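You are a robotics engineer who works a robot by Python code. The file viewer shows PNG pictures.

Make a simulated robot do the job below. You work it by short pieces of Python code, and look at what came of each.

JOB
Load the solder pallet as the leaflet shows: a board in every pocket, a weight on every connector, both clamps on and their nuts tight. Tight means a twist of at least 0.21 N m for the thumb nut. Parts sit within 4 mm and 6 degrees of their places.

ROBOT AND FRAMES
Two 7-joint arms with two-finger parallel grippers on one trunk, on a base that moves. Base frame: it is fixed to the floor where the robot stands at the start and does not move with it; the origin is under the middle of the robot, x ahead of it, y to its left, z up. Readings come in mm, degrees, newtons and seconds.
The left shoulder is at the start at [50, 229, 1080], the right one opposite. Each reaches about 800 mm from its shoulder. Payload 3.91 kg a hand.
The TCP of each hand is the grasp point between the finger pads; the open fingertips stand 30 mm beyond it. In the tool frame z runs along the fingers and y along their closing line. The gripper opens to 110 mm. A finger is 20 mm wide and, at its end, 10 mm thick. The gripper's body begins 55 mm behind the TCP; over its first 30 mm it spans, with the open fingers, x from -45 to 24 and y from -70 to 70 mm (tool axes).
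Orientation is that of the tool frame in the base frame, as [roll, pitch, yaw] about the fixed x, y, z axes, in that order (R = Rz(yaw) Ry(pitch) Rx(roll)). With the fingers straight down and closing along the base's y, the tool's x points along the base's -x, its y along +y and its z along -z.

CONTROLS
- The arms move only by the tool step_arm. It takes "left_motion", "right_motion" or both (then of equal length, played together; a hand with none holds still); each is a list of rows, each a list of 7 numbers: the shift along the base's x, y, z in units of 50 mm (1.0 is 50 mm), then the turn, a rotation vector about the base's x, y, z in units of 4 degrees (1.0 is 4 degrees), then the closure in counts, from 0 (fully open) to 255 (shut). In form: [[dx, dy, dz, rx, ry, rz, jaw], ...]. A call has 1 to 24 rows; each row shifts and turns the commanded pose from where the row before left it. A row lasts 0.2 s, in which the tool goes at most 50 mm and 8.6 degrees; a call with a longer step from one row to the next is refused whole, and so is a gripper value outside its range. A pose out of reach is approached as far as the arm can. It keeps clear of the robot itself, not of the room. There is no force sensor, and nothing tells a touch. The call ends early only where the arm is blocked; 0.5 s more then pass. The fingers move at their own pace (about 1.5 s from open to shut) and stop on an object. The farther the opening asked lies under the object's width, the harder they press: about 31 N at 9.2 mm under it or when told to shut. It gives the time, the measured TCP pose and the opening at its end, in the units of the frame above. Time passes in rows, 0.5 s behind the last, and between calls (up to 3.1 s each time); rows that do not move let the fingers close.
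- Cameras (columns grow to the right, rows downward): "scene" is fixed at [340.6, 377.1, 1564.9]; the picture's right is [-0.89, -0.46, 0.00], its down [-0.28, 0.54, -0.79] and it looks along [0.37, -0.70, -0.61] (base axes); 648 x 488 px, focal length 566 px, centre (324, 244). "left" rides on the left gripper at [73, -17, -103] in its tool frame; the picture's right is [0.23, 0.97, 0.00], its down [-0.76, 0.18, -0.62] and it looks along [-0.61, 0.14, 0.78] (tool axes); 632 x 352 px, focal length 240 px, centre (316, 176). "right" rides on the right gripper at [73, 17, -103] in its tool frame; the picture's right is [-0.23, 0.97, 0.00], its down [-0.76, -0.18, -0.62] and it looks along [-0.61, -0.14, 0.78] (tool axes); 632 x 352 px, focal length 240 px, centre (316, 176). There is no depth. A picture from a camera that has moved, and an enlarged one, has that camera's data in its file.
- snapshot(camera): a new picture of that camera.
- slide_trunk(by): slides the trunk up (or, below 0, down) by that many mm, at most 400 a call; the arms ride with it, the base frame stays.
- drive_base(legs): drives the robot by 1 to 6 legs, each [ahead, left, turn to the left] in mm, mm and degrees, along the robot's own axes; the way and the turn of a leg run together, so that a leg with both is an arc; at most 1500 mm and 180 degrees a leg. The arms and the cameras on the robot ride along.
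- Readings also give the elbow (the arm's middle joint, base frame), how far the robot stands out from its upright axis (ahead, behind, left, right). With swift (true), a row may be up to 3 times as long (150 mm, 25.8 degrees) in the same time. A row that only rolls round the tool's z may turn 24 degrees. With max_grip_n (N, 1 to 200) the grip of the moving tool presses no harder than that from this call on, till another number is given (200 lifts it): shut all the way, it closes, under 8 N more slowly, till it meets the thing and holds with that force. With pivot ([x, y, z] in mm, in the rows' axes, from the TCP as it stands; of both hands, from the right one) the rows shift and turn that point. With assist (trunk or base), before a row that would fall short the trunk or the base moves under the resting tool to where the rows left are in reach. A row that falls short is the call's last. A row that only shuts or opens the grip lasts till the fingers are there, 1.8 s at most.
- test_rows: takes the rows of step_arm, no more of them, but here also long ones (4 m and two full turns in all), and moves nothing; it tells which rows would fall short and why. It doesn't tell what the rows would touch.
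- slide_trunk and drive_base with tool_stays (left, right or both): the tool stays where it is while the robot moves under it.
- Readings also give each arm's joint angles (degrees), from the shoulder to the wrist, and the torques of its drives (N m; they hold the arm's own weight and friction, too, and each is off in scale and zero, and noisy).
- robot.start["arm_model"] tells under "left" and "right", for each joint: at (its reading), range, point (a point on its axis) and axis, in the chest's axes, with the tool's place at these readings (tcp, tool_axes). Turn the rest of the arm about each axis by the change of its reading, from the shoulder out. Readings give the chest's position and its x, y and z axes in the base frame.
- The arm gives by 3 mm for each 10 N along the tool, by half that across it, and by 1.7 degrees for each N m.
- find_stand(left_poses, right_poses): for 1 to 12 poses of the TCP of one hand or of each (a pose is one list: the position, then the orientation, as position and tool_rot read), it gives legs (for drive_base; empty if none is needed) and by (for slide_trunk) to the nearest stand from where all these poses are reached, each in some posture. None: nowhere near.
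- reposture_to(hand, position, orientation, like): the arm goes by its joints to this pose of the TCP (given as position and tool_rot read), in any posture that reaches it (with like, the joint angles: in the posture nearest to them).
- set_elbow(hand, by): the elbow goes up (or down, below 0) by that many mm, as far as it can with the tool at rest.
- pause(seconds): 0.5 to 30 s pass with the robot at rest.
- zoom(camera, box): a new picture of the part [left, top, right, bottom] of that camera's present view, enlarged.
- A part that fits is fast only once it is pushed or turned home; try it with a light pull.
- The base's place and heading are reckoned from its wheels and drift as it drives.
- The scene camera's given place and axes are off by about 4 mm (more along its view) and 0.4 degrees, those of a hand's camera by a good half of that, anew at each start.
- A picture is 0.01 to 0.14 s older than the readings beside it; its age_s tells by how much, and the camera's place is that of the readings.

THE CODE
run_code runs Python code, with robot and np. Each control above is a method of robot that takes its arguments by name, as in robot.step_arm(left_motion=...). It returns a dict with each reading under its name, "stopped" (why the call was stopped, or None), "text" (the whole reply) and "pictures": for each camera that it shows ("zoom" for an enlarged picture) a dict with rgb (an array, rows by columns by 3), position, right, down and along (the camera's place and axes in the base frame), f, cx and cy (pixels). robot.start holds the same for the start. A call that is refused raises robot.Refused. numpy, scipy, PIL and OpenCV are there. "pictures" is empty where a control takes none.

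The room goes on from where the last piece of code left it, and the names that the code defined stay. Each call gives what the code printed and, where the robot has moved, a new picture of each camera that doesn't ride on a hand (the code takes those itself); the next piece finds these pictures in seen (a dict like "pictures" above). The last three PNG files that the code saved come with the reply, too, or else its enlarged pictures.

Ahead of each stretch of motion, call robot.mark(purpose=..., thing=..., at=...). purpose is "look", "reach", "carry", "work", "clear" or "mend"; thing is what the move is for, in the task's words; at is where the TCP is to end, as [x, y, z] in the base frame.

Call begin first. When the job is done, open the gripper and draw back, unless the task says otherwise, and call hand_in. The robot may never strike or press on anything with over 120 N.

Request:
begin()

```text
The code runs in /workdir/runs/start0.
time_s: 0.0
left_position: [310.3, 166.9, 1129.7]
left_tool_rot: [179.9, 0.1, -179.8]
left_gripper_width: 110.2
left_joint angles: [113.4, 43.7, -67.2, 115.7, -54.8, 115.2, -96.4]
left_joint torques: [9.39, -1.19, 3.85, -2.63, -0.07, -0.1, 0.09]
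left_elbow: [262.8, 430.1, 1181.0]
right_position: [311.6, -165.1, 1095.4]
right_tool_rot: [-179.9, -0.1, 180.0]
right_gripper_width: 110.0
right_joint angles: [104.6, 43.6, -62.7, 120.2, -59.5, 115.2, -93.8]
right_joint torques: [10.34, -1.48, 4.89, -2.51, 0.06, 0.04, 0.06]
right_elbow: [278.7, -431.5, 1146.9]
trunk travel left (down, up): [-300.0, 203.0]
robot x, y, heading: [1.5, 1.0, 0.0]
stands out: [357.0, 295.0, 498.0, 499.0]
chest position: [0.3, -0.9, 1079.7]
chest axes: [[1.0, 0.0, 0.0], [0.0, 1.0, 0.0], [0.0, 0.0, 1.0]]
at 0 s; pictures: scene
```

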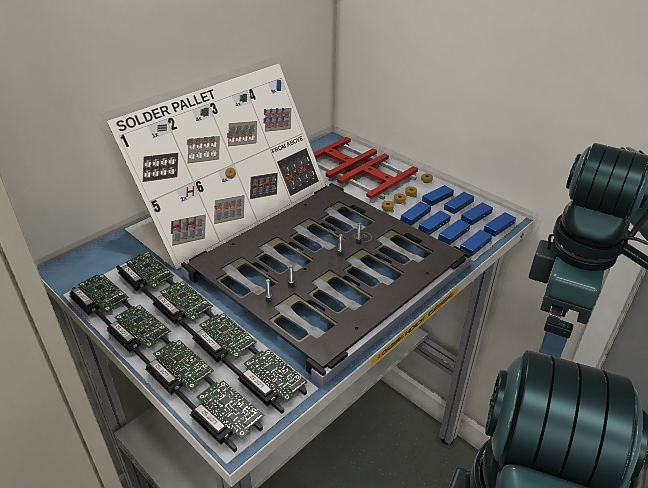

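```python
from PIL import Image
import json
print(robot.start.keys())
print(robot.start['arm_model'])
def sv(p,name):
    Image.fromarray(p['rgb']).save(name)
r=robot.zoom(camera='scene',box=[100,55,340,275])
print(r['text']); print({k:v for k,v in r['pictures']['zoom'].items() if k!='rgb'}, r['pictures']['zoom']['rgb'].shape)
sv(r['pictures']['zoom'],'a.png')
r=robot.snapshot(camera='left'); sv(r['pictures']['left'],'l.png')
r=robot.snapshot(camera='right'); sv(r['pictures']['right'],'r.png')
```

```text
dict_keys(['stopped', 'text', 'time_s', 'left_position', 'left_tool_rot', 'left_gripper_width', 'left_joint angles', 'left_joint torques', 'left_elbow', 'right_position', 'right_tool_rot', 'right_gripper_width', 'right_joint angles', 'right_joint torques', 'right_elbow', 'trunk travel left (down, up)', 'robot x, y, heading', 'stands out', 'chest position', 'chest axes', 'pictures', 'arm_model'])
{'left': {'at': [113.41, 43.73, -67.21, 115.66, -54.83, 115.16, -96.35], 'range': [[-66.0, 170.0], [-23.0, 147.0], [-147.0, 147.0], [2.0, 144.0], [-164.0, 164.0], [-115.0, 115.0], [-172.0, 172.0]], 'point': [[50.0, 164.6, 0.0], [50.0, 229.0, 0.0], [111.7, 293.3, 26.7], [264.2, 430.0, 101.2], [289.6, 350.3, 152.4], [310.3, 166.7, 238.9], [310.3, 166.8, 183.9]], 'axis': [[0.0, -1.0, 0.0], [-0.3974, 0.0, 0.9177], [-0.6631, -0.6913, -0.2871], [0.6121, -0.2799, -0.7396], [-0.1013, 0.8998, -0.4244], [0.9937, 0.1124, 0.001], [-0.0009, -0.001, 1.0]], 'slides': [False, False, False, False, False, False, False], 'tcp': [310.4, 166.9, 48.9], 'tool_axes': [[-1.0, -0.0018, -0.0009], [-0.0018, 1.0, 0.001], [0.0009, 0.001, -1.0]]}, 'right': {'at': [104.65, 43.64, -62.69, 120.23, -59.46, 115.16, -93.79], 'range': [[-66.0, 170.0], [-23.0, 147.0], [-147.0, 147.0], [2.0, 144.0], [-164.0, 164.0],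 [-115.0, 115.0], [-172.0, 172.0]], 'point': [[50.0, -164.6, 0.0], [50.0, -229.0, 0.0], [115.1, -293.2, 17.0], [276.6, -430.1, 68.7], [299.3, -348.8, 118.7], [311.5, -164.6, 205.5], [311.4, -164.6, 150.5]], 'axis': [[0.0, -1.0, 0.0], [0.2529, 0.0, -0.9675], [0.7002, -0.6901, 0.183], [-0.531, -0.3321, 0.7796], [0.0598, 0.903, 0.4254], [-0.9978, 0.066, 0.0003], [-0.0003, 0.0002, -1.0]], 'slides': [False, False, False, False, False, False, False], 'tcp': [311.4, -164.6, 15.5], 'tool_axes': [[-1.0, -0.0001, 0.0003], [-0.0001, 1.0, 0.0002], [-0.0003, 0.0002, -1.0]]}}
2.22 times; it has an f, cx and cy of its own
{'position': array([ 340.6,  377.1, 1564.9]), 'right': array([-0.8861, -0.4635,  0.    ]), 'down': array([-0.2832,  0.5414, -0.7916]), 'along': array([ 0.3669, -0.7015, -0.611 ]), 'f': 1255.0, 'cx': 554.7, 'cy': 419.2, 'age_s': 0.049} (488, 648, 3)
at 0 s; pictures: a.png, l.png, r.png
```

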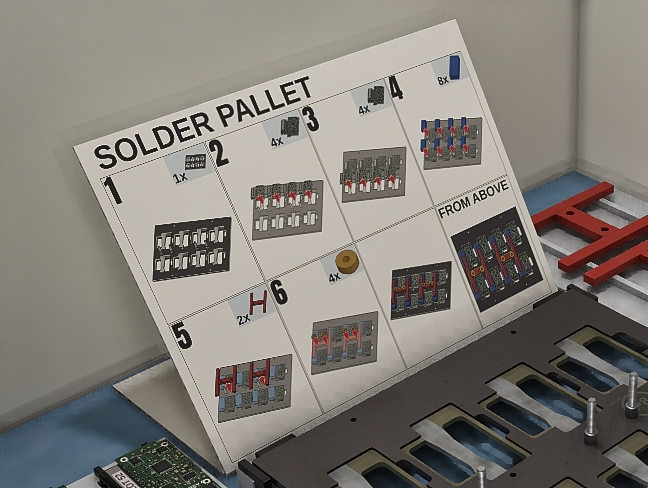

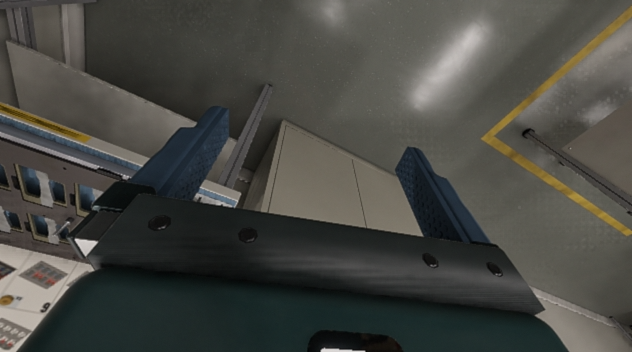

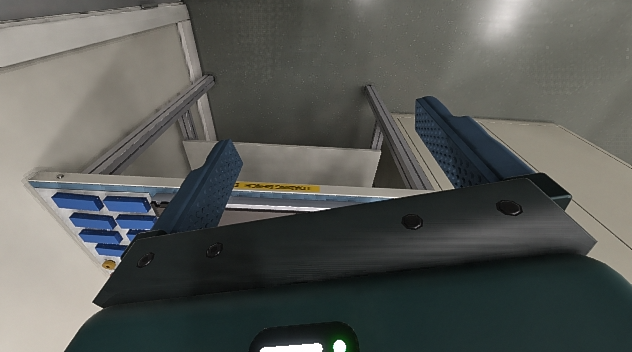

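```python
def Z(box,name,cam='scene',scale=1):
    r=robot.zoom(camera=cam,box=box)
    p=r['pictures']['zoom']
    im=Image.fromarray(p['rgb'])
    if scale!=1: im=im.resize((int(im.width*scale),int(im.height*scale)),Image.LANCZOS)
    im.save(name)
    return p
z1=Z([130,110,230,185],'a.png',scale=1.6)
z2=Z([215,70,315,150],'b.png',scale=1.6)
z3=Z([240,135,330,203],'c.png',scale=1.6)
```

```text
at 0 s; pictures: a.png, b.png, c.png
```

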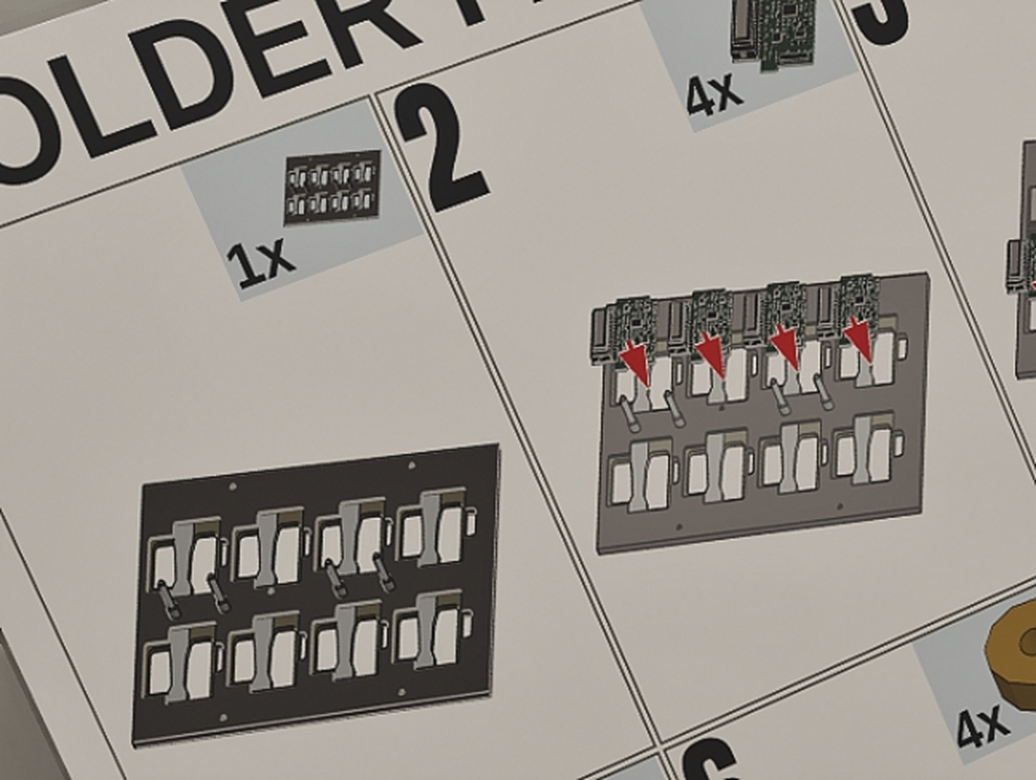

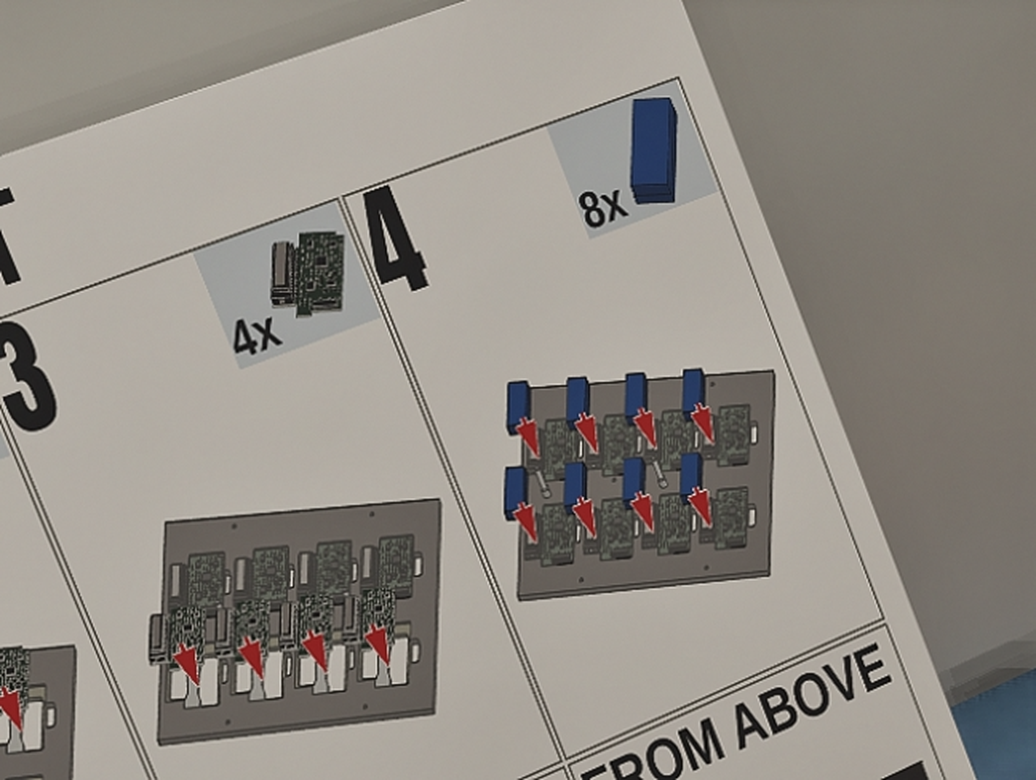

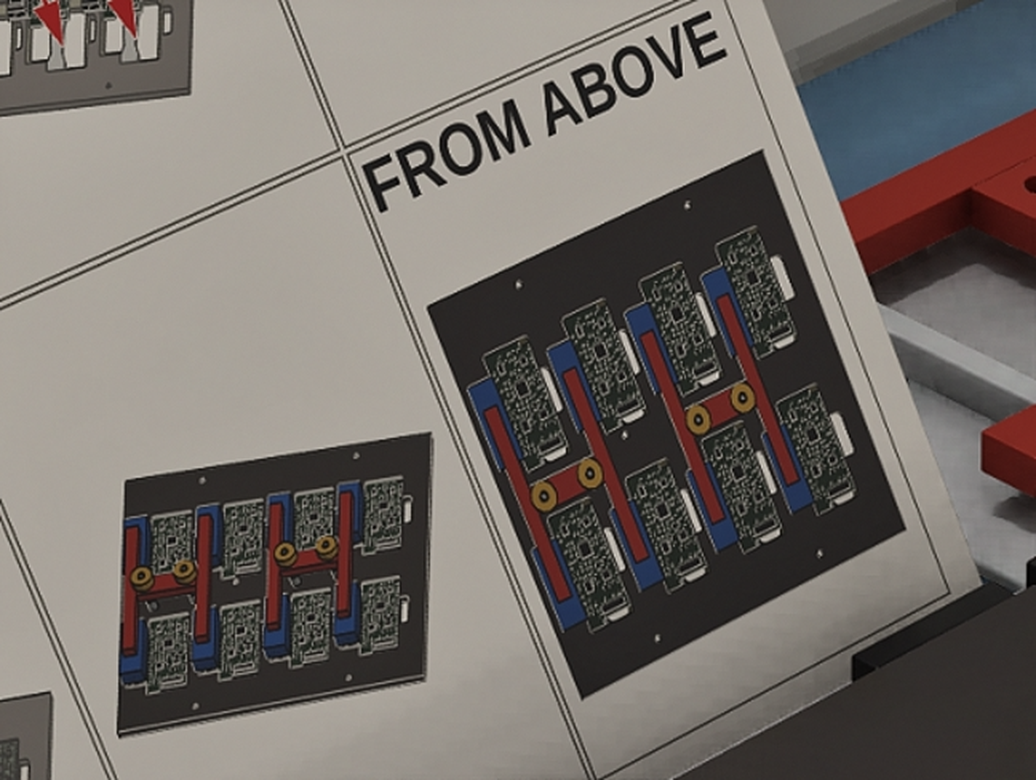

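```python
z1=Z([150,165,250,250],'a.png',scale=1.6)
z2=Z([270,145,325,200],'b.png',scale=1.8)
z3=Z([180,100,265,165],'c.png',scale=1.8)
```

```text
at 0 s; pictures: a.png, b.png, c.png
```

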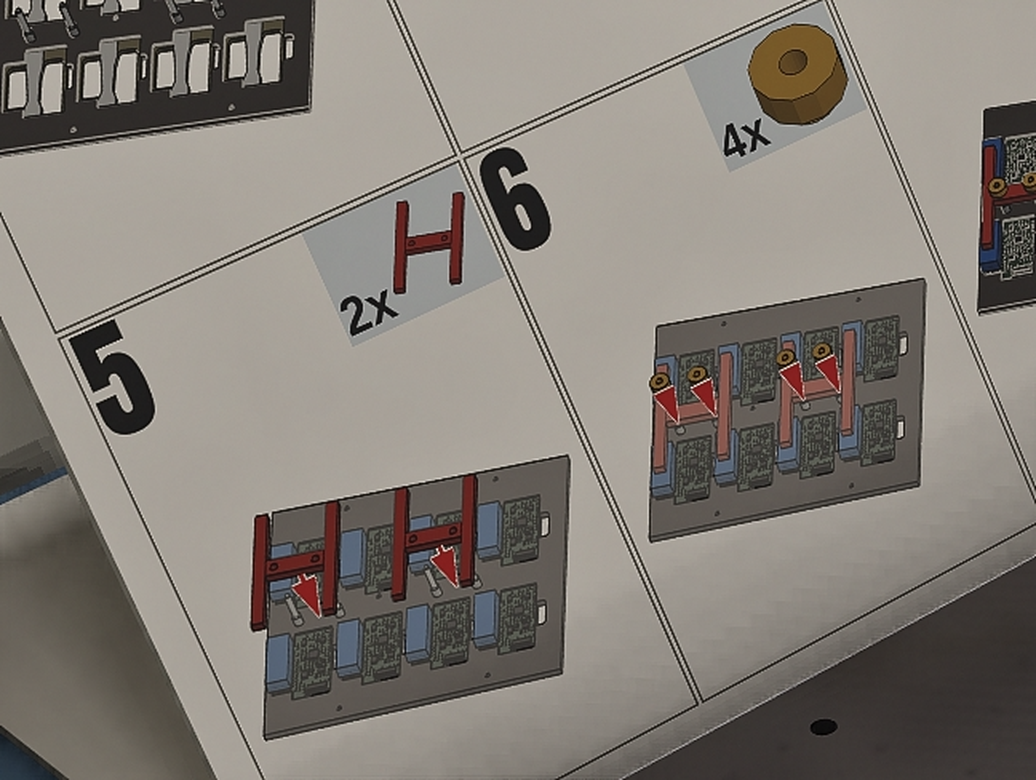

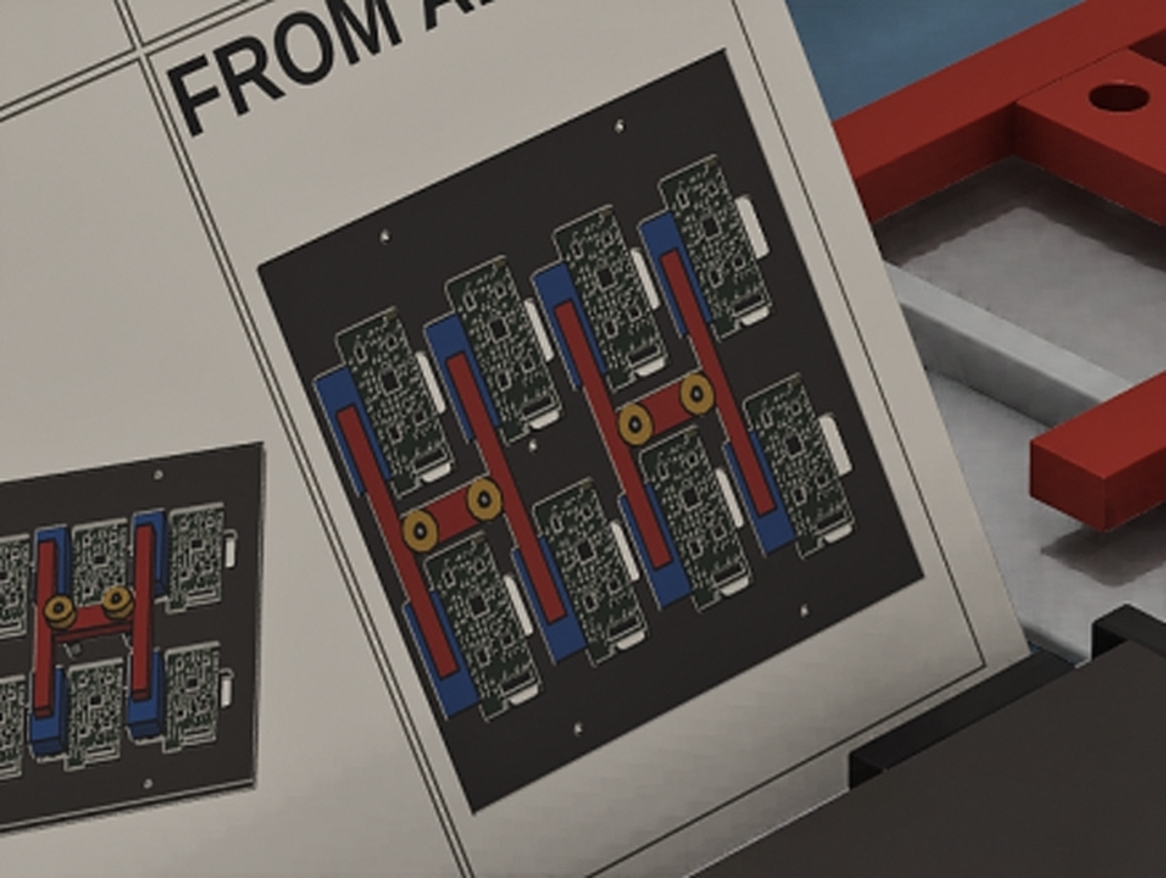

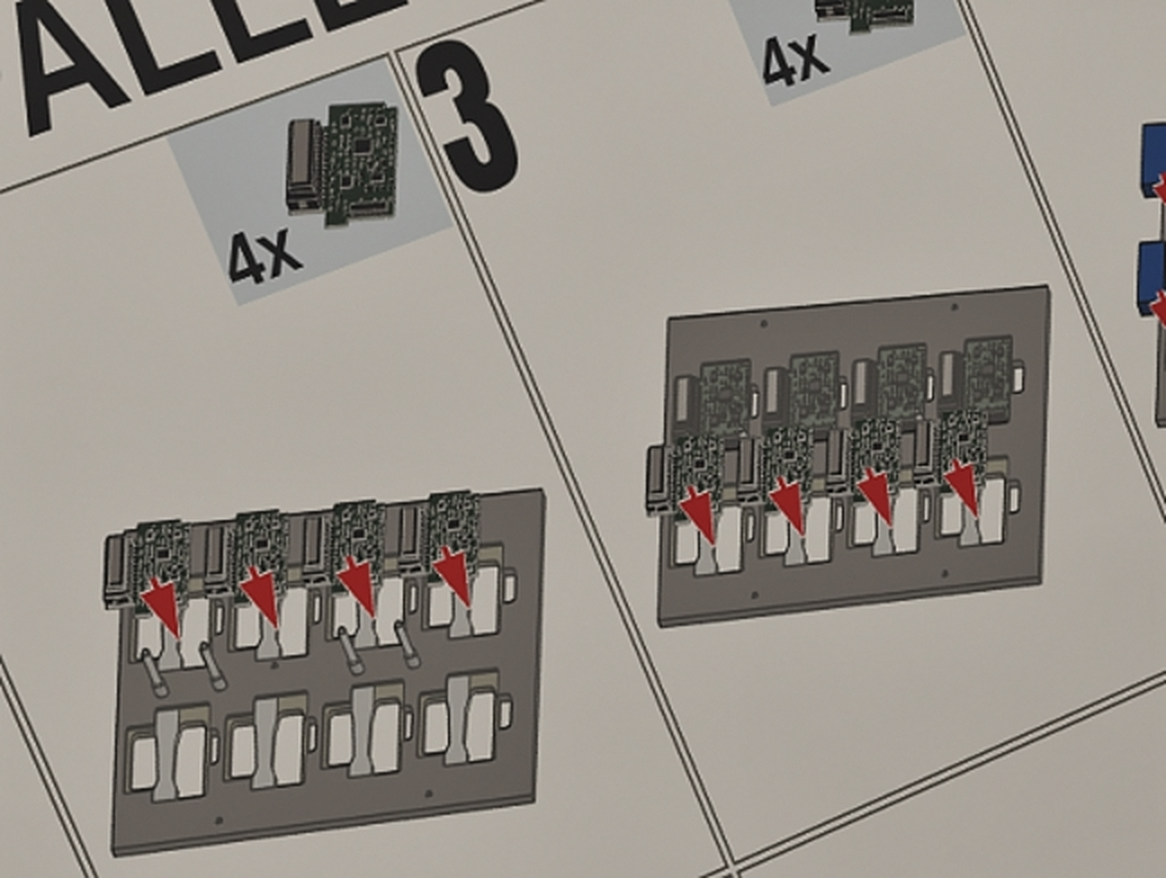

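```python
zb=Z([50,235,330,470],'a.png',scale=1.8)
zp=Z([175,170,485,400],'b.png',scale=1.8)
zw=Z([300,125,540,275],'c.png',scale=1.8)
```

```text
at 0 s; pictures: a.png, b.png, c.png
```

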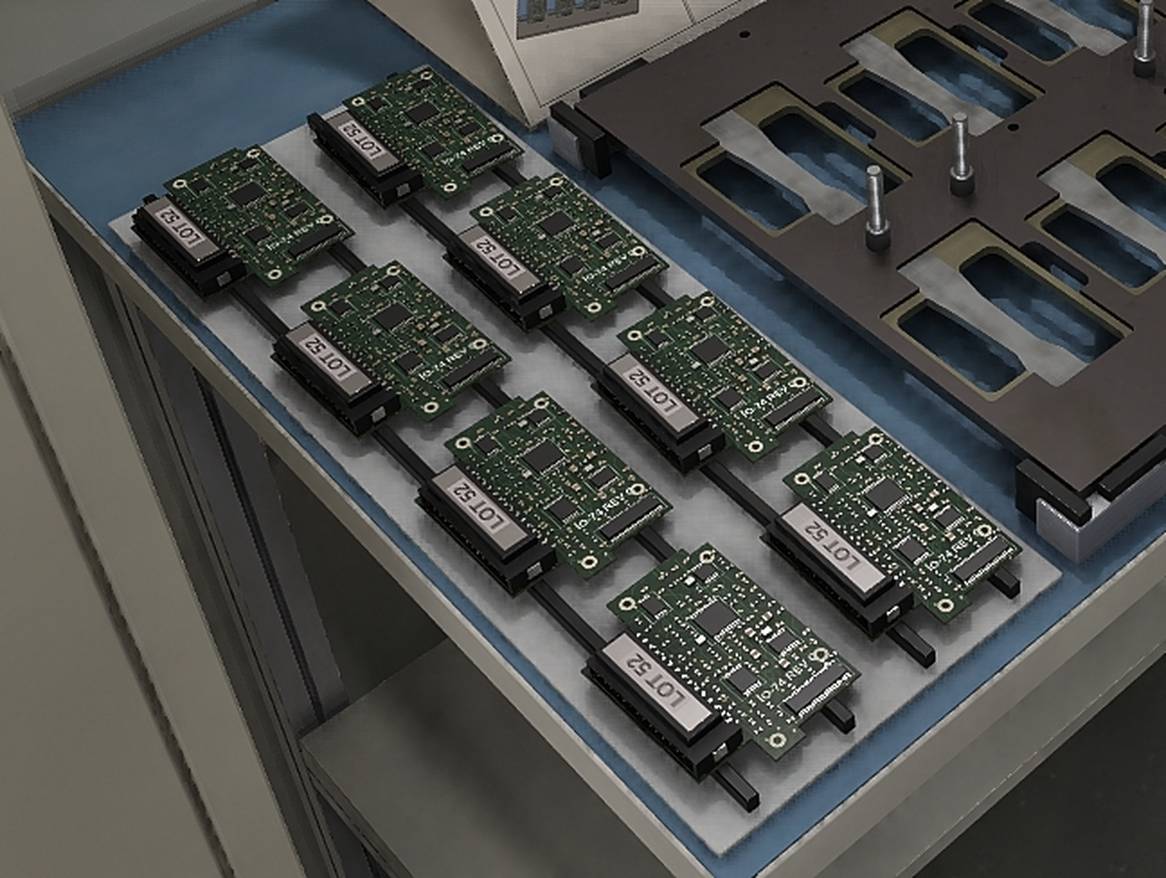

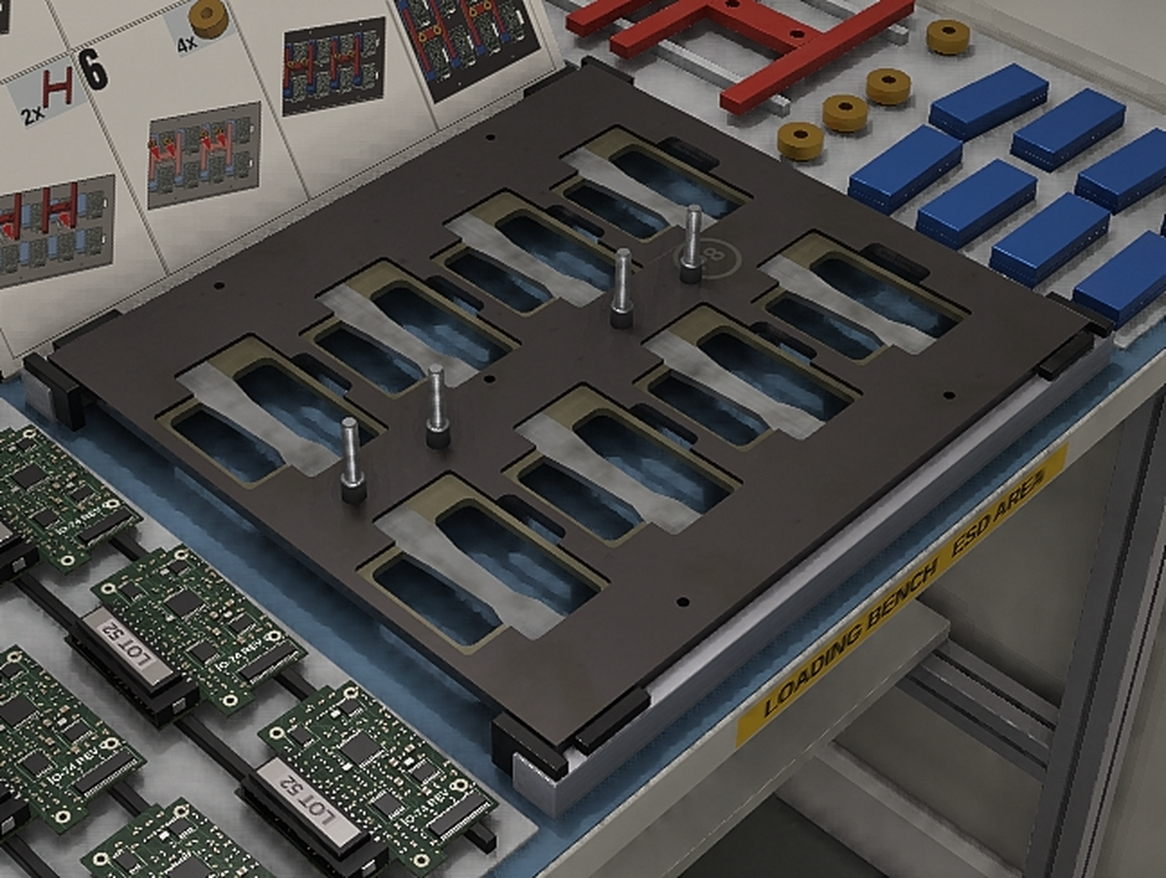

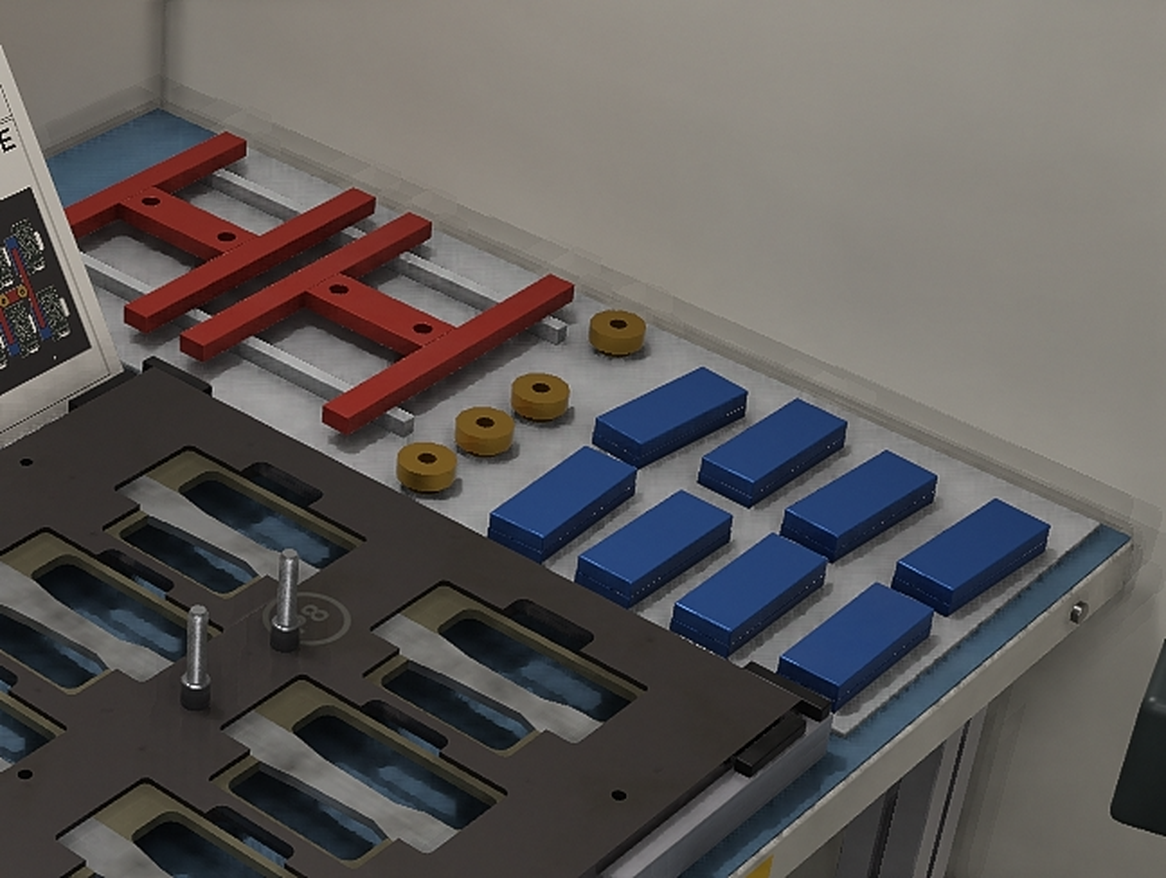

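```python
zr=Z([20,160,170,280],'a.png',cam='right',scale=1.8)
zl=Z([0,90,130,290],'b.png',cam='left',scale=1.8)
print({k:v for k,v in zr.items() if k!='rgb'},zr['rgb'].shape)
print({k:v for k,v in zl.items() if k!='rgb'},zl['rgb'].shape)
print({k:v for k,v in zw.items() if k!='rgb'},zw['rgb'].shape)
```

```text
{'position': array([ 236.8, -147.6, 1197.8]), 'right': array([ 2.283e-01,  9.736e-01, -7.000e-04]), 'down': array([ 0.762 , -0.1782,  0.6226]), 'along': array([ 0.606 , -0.1427, -0.7825]), 'f': 702.7, 'cx': 926.9, 'cy': 46.9, 'age_s': 0.033} (352, 632, 3)
{'position': array([ 237.4,  150. , 1232.1]), 'right': array([-0.2307,  0.973 ,  0.0016]), 'down': array([0.7602, 0.1792, 0.6245]), 'along': array([ 0.6074,  0.1453, -0.781 ]), 'f': 421.6, 'cx': 556.2, 'cy': 151.4, 'age_s': 0.043} (352, 632, 3)
{'position': array([ 340.6,  377.1, 1564.9]), 'right': array([-0.8861, -0.4635,  0.    ]), 'down': array([-0.2832,  0.5414, -0.7916]), 'along': array([ 0.3669, -0.7015, -0.611 ]), 'f': 1527.6, 'cx': 64.8, 'cy': 362.8, 'age_s': 0.049} (488, 648, 3)
at 0 s; pictures: a.png, b.png
```

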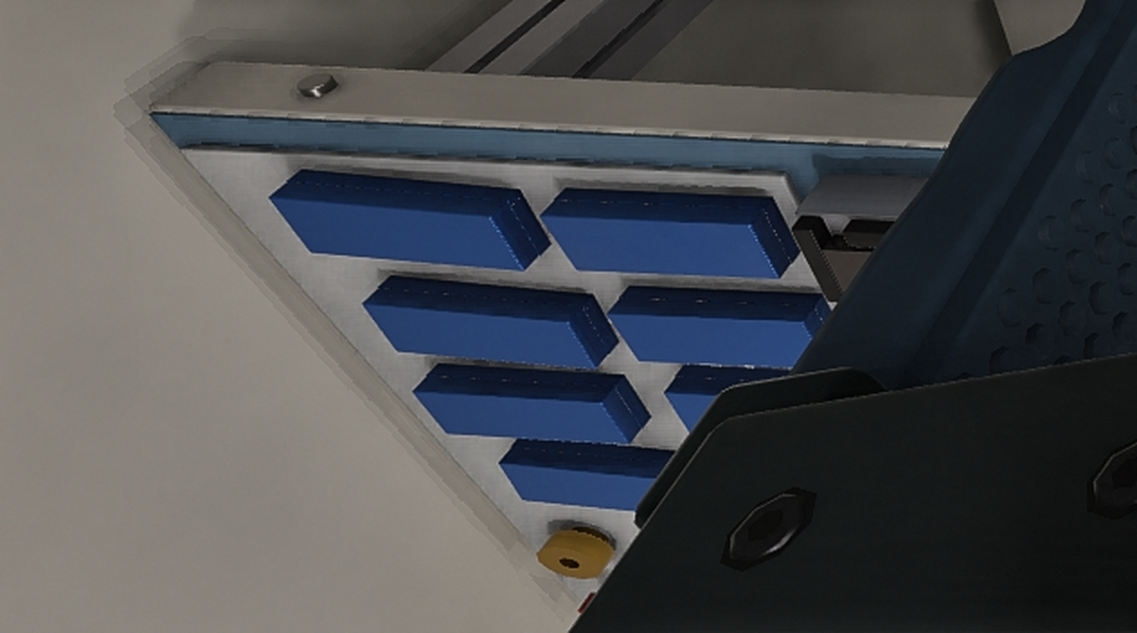

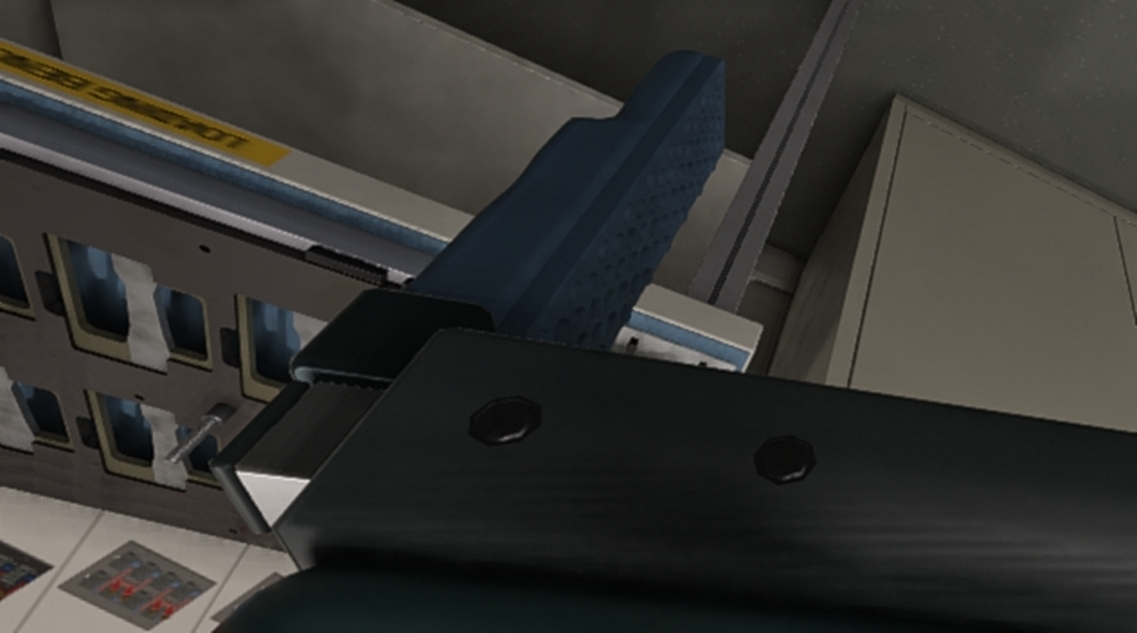

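```python
np.set_printoptions(precision=1,suppress=True,linewidth=150)
def ray(p,u,v,s=1):
    u=u/s; v=v/s
    d=np.array(p['along'])+np.array(p['right'])*(u-p['cx'])/p['f']+np.array(p['down'])*(v-p['cy'])/p['f']
    return np.array(p['position'],float), d/np.linalg.norm(d)
def tri(*rays):
    A=np.zeros((3,3));b=np.zeros(3)
    for o,d in rays:
        M=np.eye(3)-np.outer(d,d);A+=M;b+=M@o
    x=np.linalg.solve(A,b)
    res=[np.linalg.norm(np.cross(x-o,d)) for o,d in rays]
    return x,np.array(res)
def onz(p,u,v,z,s=1):
    o,d=ray(p,u,v,s); return o+d*(z-o[2])/d[2]
def proj(p,X,s=1):
    X=np.array(X,float)-np.array(p['position']);w=X@np.array(p['along'])
    return np.stack([(X@np.array(p['right'])/w*p['f']+p['cx'])*s,(X@np.array(p['down'])/w*p['f']+p['cy'])*s],-1)
s=1.8
print('table corner',tri(ray(zr,150,112,s),ray(zw,1131,537,s)))
print('nut hole',tri(ray(zr,569,563,s),ray(zw,618,324,s)))
print('weight corner',tri(ray(zr,270,197,s),ray(zw,1050,527,s)))
print('weight corner',tri(ray(zr,490,217,s),ray(zw,948,592,s)))
print('hole',tri(ray(zl,204,248,s),ray(zp,683,602,s)))
print('hole mid',tri(ray(zl,140,398,s),ray(zp,489,379,s)))
print('hole far',tri(ray(zl,233,531,s),ray(zp,219,286,s)))
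print('stud top',tri(ray(zl,171,461,s),ray(zp,436,369,s)))
print('label',tri(ray(zl,272,167,s),ray(zp,738,714,s)))
```

```text
table corner (array([ 406.7, -782.2,  822.2]), array([4.5, 4.5]))
nut hole (array([ 670.8, -802.6,  854.2]), array([4.5, 4.5]))
weight corner (array([ 439. , -734.8,  847.2]), array([4.7, 4.7]))
weight corner (array([ 469. , -668.9,  843. ]), array([4.3, 4.3]))
hole (array([ 597.4, -233. ,  881.1]), array([2., 2.]))
hole mid (array([ 745.5, -322.7,  884.3]), array([1.8, 1.8]))
hole far (array([ 907.9, -323.2,  884. ]), array([1.5, 1.5]))
stud top (array([ 745.1, -272.3,  927.7]), array([1.2, 1.2]))
label (array([ 562.1, -215.4,  841.8]), array([0.2, 0.2]))
at 0 s; pictures: none, as the robot has not moved
```

```python
import cv2
def rect(p,z,x0,x1,y0,y1,res=1.0,ang=0,org=(0,0)):
    # image: up=+x', left=+y' in a frame rotated by ang about org
    xs=np.arange(x1,x0,-res); ys=np.arange(y1,y0,-res)
    Xp,Yp=np.meshgrid(xs,ys,indexing='ij')
    c,s_=np.cos(np.radians(ang)),np.sin(np.radians(ang))
    X=org[0]+c*Xp-s_*Yp; Y=org[1]+s_*Xp+c*Yp
    P=np.stack([X,Y,np.full_like(X,z)],-1)
    uv=proj(p,P).astype(np.float32)
    return cv2.remap(p['rgb'],uv[...,0]-0.5,uv[...,1]-0.5,cv2.INTER_CUBIC)
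S0=robot.snapshot(camera='scene')['pictures']['scene']
im=rect(S0,883,250,1200,-1000,250,1.0)
for x in range(300,1200,100):
    cv2.line(im,(0,1200-x),(10,1200-x),(255,255,0),1); cv2.putText(im,str(x),(12,1200-x),0,0.4,(255,255,0))
for y in range(-900,250,100):
    cv2.line(im,(250-y,0),(250-y,10),(255,255,0),1); cv2.putText(im,str(y),(250-y,22),0,0.4,(255,255,0))
Image.fromarray(im).save('a.png')
```

```text
at 0 s; pictures: a.png
```

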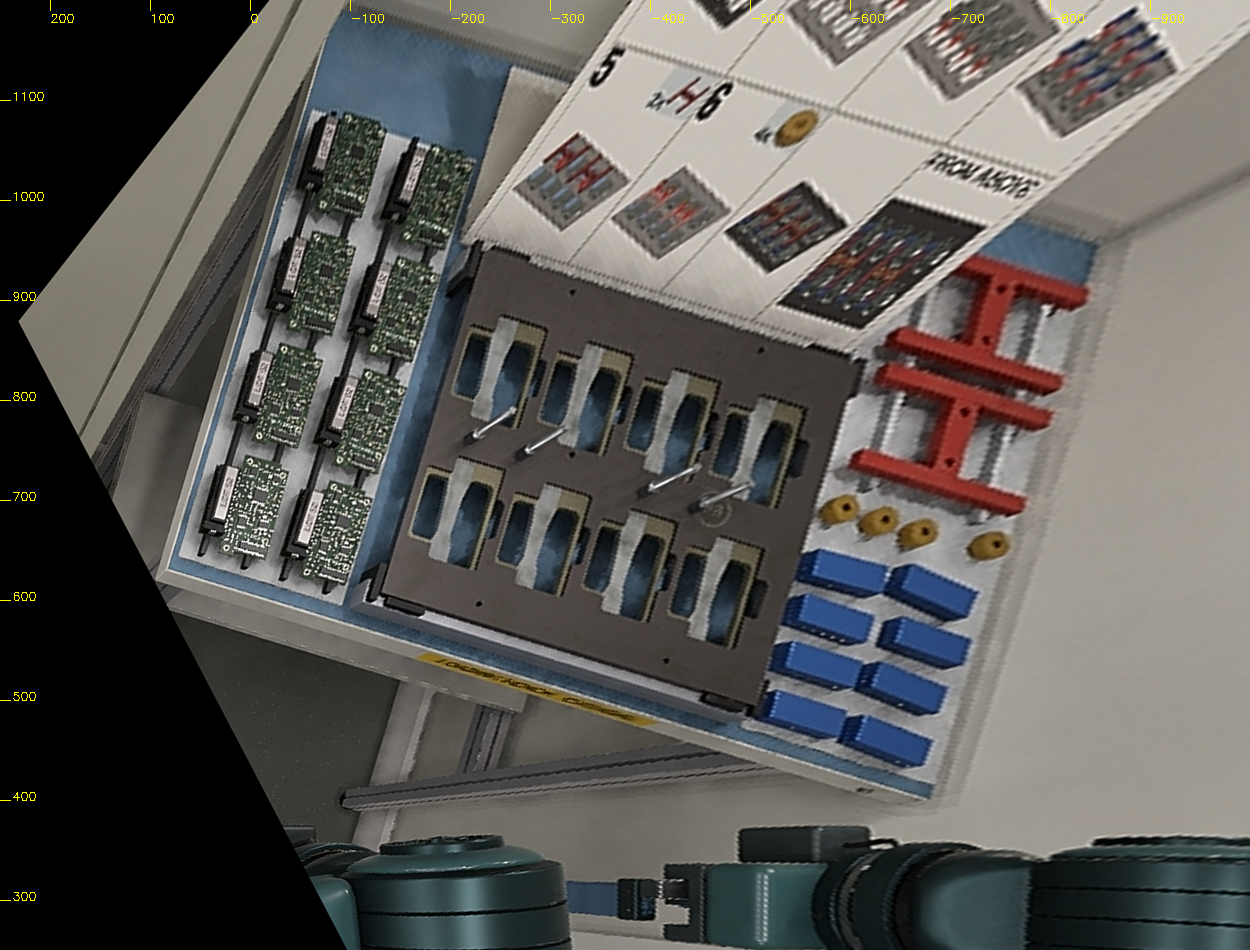

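```python
L0=robot.snapshot(camera='left')['pictures']['left']; R0=robot.snapshot(camera='right')['pictures']['right']
Image.fromarray(L0['rgb']).resize((1264,704),Image.LANCZOS).save('a.png')
Image.fromarray(R0['rgb']).resize((1264,704),Image.LANCZOS).save('b.png')
Image.fromarray(S0['rgb']).resize((1296,976),Image.LANCZOS).save('c.png')
h1=onz(zp,683,602,883,s);h2=onz(zp,948,395,883,s);h3=onz(zp,219,286,883,s);h4=onz(zp,490,137,883,s);h5=onz(zp,489,379,883,s)
print(h1,h2,h3,h4,h5)
for a,b in [(h1,h2),(h3,h4),(h1,h3),(h2,h4)]:
    d=b-a;print(np.linalg.norm(d),np.degrees(np.arctan2(d[1],d[0])))
```

```text
[ 596.8 -228.6  883. ] [ 540.4 -415.6  883. ] [ 908.3 -322.   883. ] [ 850.8 -510.5  883. ] [ 746.2 -321.7  883. ]
195.2335120446008 -106.76836764507154
197.07032492806118 -106.95321148896014
325.21262906319004 -16.685527998271255
324.57938773707724 -17.00942610505543
at 0 s; pictures: a.png, b.png, c.png
```

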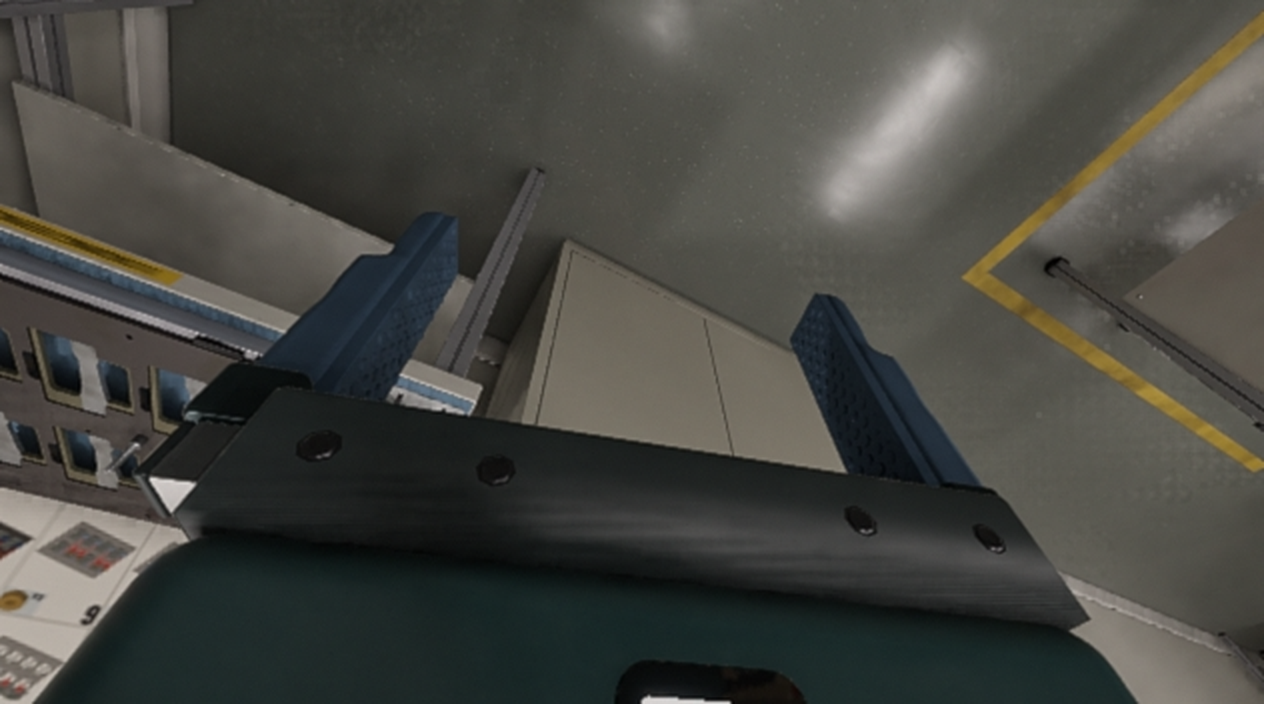

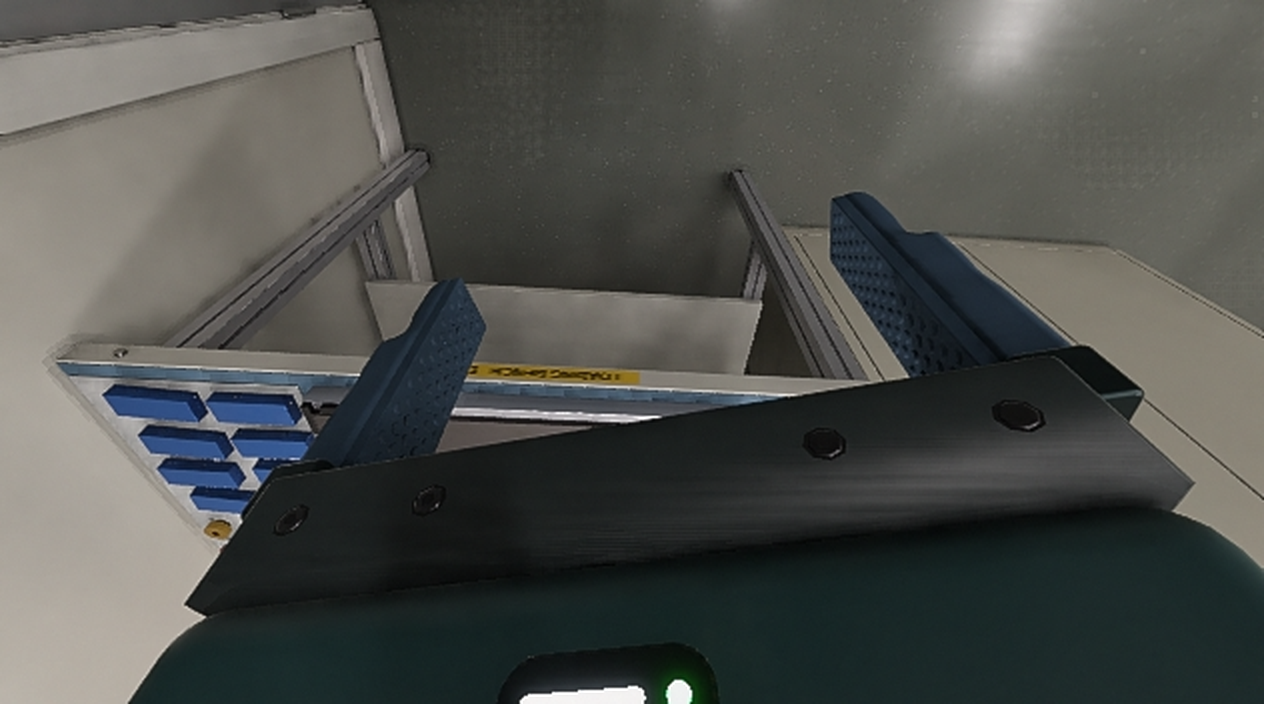

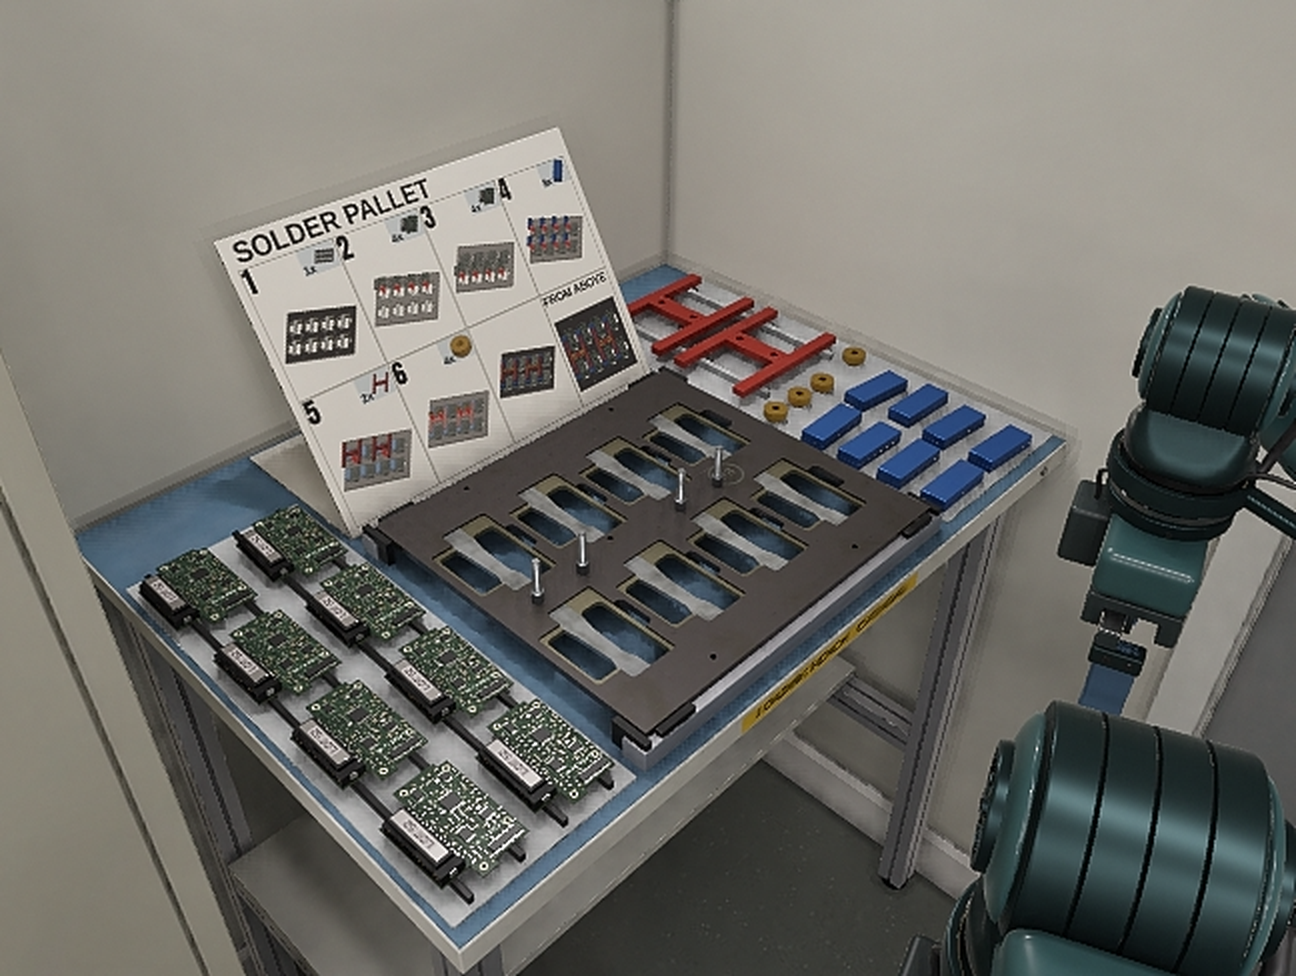

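```python
from scipy.spatial.transform import Rotation as Rot
ANG=-16.85; ORG=np.array([724.1,-369.2,0])
def Rz(a): return Rot.from_euler('z',a,degrees=True).as_matrix()
def toT(X): return (np.array(X,float)-ORG)@Rz(ANG)
def toB(X): return np.array(X,float)@Rz(ANG).T+ORG
print('robot',toT([0,0,0]))
print('left leg foot',toT(onz(L0,538,170,0,2)),toT(onz(R0,737,172,0,2)))
print('right leg foot',toT(onz(R0,420,155,0,2)),toT(onz(S0,893,885,0,2)))
print('cabinet corner',toT(onz(L0,567,239,0,2)),toT(onz(R0,1110,247,0,2)),toT(onz(R0,785,226,0,2)))
print('wall base',toT(onz(R0,375,10,0,2)),toT(onz(R0,433,280,0,2)),toT(onz(L0,170,10,0,2)))
x,r_=tri(ray(L0,13,82,2),ray(R0,366,282,2));print('shelf',toT(x),r_)
x,r_=tri(ray(S0,852,664,2),ray(R0,366,282,2));print('shelf',toT(x),r_)
x,r_=tri(ray(S0,230,865,2),ray(R0,762,301,2));print('shelf',toT(x),r_)
x,r_=tri(ray(S0,457,948,2),ray(L0,478,402,2));print('table corner',toT(x),r_)
for uv in [(457,948),(1064,437),(665,265),(78,535)]: print(toT(onz(S0,*uv,850,2)))
for uv in [(214,241),(559,127),(350,538),(650,372)]: print('leaflet ray',[toT(onz(S0,*uv,z,2)) for z in (850,1000,1100,1150)])
im=rect(S0,860,-300,400,-480,480,0.75,ANG,ORG)
Image.fromarray(im).save('a.png')
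```

```text
robot [-800.   143.5    0. ]
left leg foot [-155.1  351.9   -0. ] [-160.6  352.3   -0. ]
right leg foot [-151.6 -417.4    0. ] [-143.5 -389.5    0. ]
cabinet corner [-21.7 495.8   0. ] [ -27. 1404.    0.] [-29.9 506.8   0. ]
wall base [-434.7 -448.8    0. ] [ 194.9 -452.9    0. ] [ -72.8 -444.5    0. ]
shelf [  -0.4 -432.2  356.5] [6.5 6.5]
shelf [  34.1 -471.6  295.6] [3.7 3.7]
shelf [ 67.8 387.2 491.3] [144.8 144.8]
table corner [-198.6  396.8  845.9] [1.8 1.8]
[-199.4  396.5  850. ]
[-196.4 -443.4  850. ]
[ 403.5 -436.2  850. ]
[411.7 387.6 850. ]
leaflet ray [array([920.2, -35.7, 850. ]), array([ 604.7,   98.3, 1000. ]), array([ 394.4,  187.7, 1100. ]), array([ 289.2,  232.4, 1150. ])]
leaflet ray [array([ 906.7, -691.3,  850. ]), array([ 594.1, -419.7, 1000. ]), array([ 385.6, -238.7, 1100. ]), array([ 281.4, -148.1, 1150. ])]
leaflet ray [array([217.4, 203.2, 850. ]), array([  49.4,  287.1, 1000. ]), array([ -62.7,  343.1, 1100. ]), array([-118.7,  371. , 1150. ])]
leaflet ray [array([ 222.3, -221.2,  850. ]), array([  53.2,  -48.3, 1000. ]), array([ -59.5,   67. , 1100. ]), array([-115.8,  124.7, 1150. ])]
at 0 s; pictures: a.png
```

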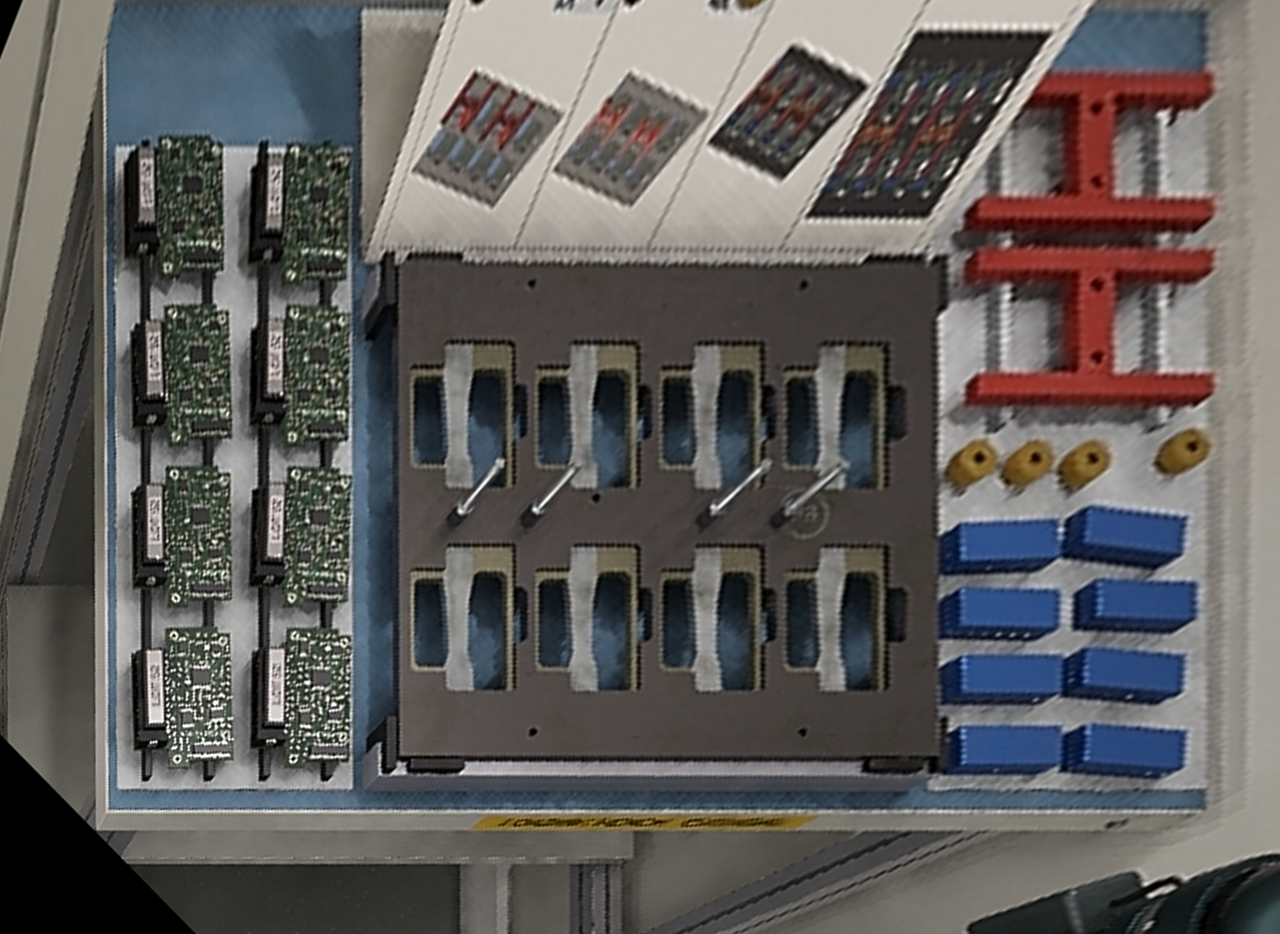

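```python
zb1=Z([180,372,288,453],'a.png',scale=1.8)
zp1=Z([250,265,358,346],'b.png',scale=1.8)
zw1=Z([375,165,483,246],'c.png',scale=1.8)
```

```text
at 0 s; pictures: a.png, b.png, c.png
```

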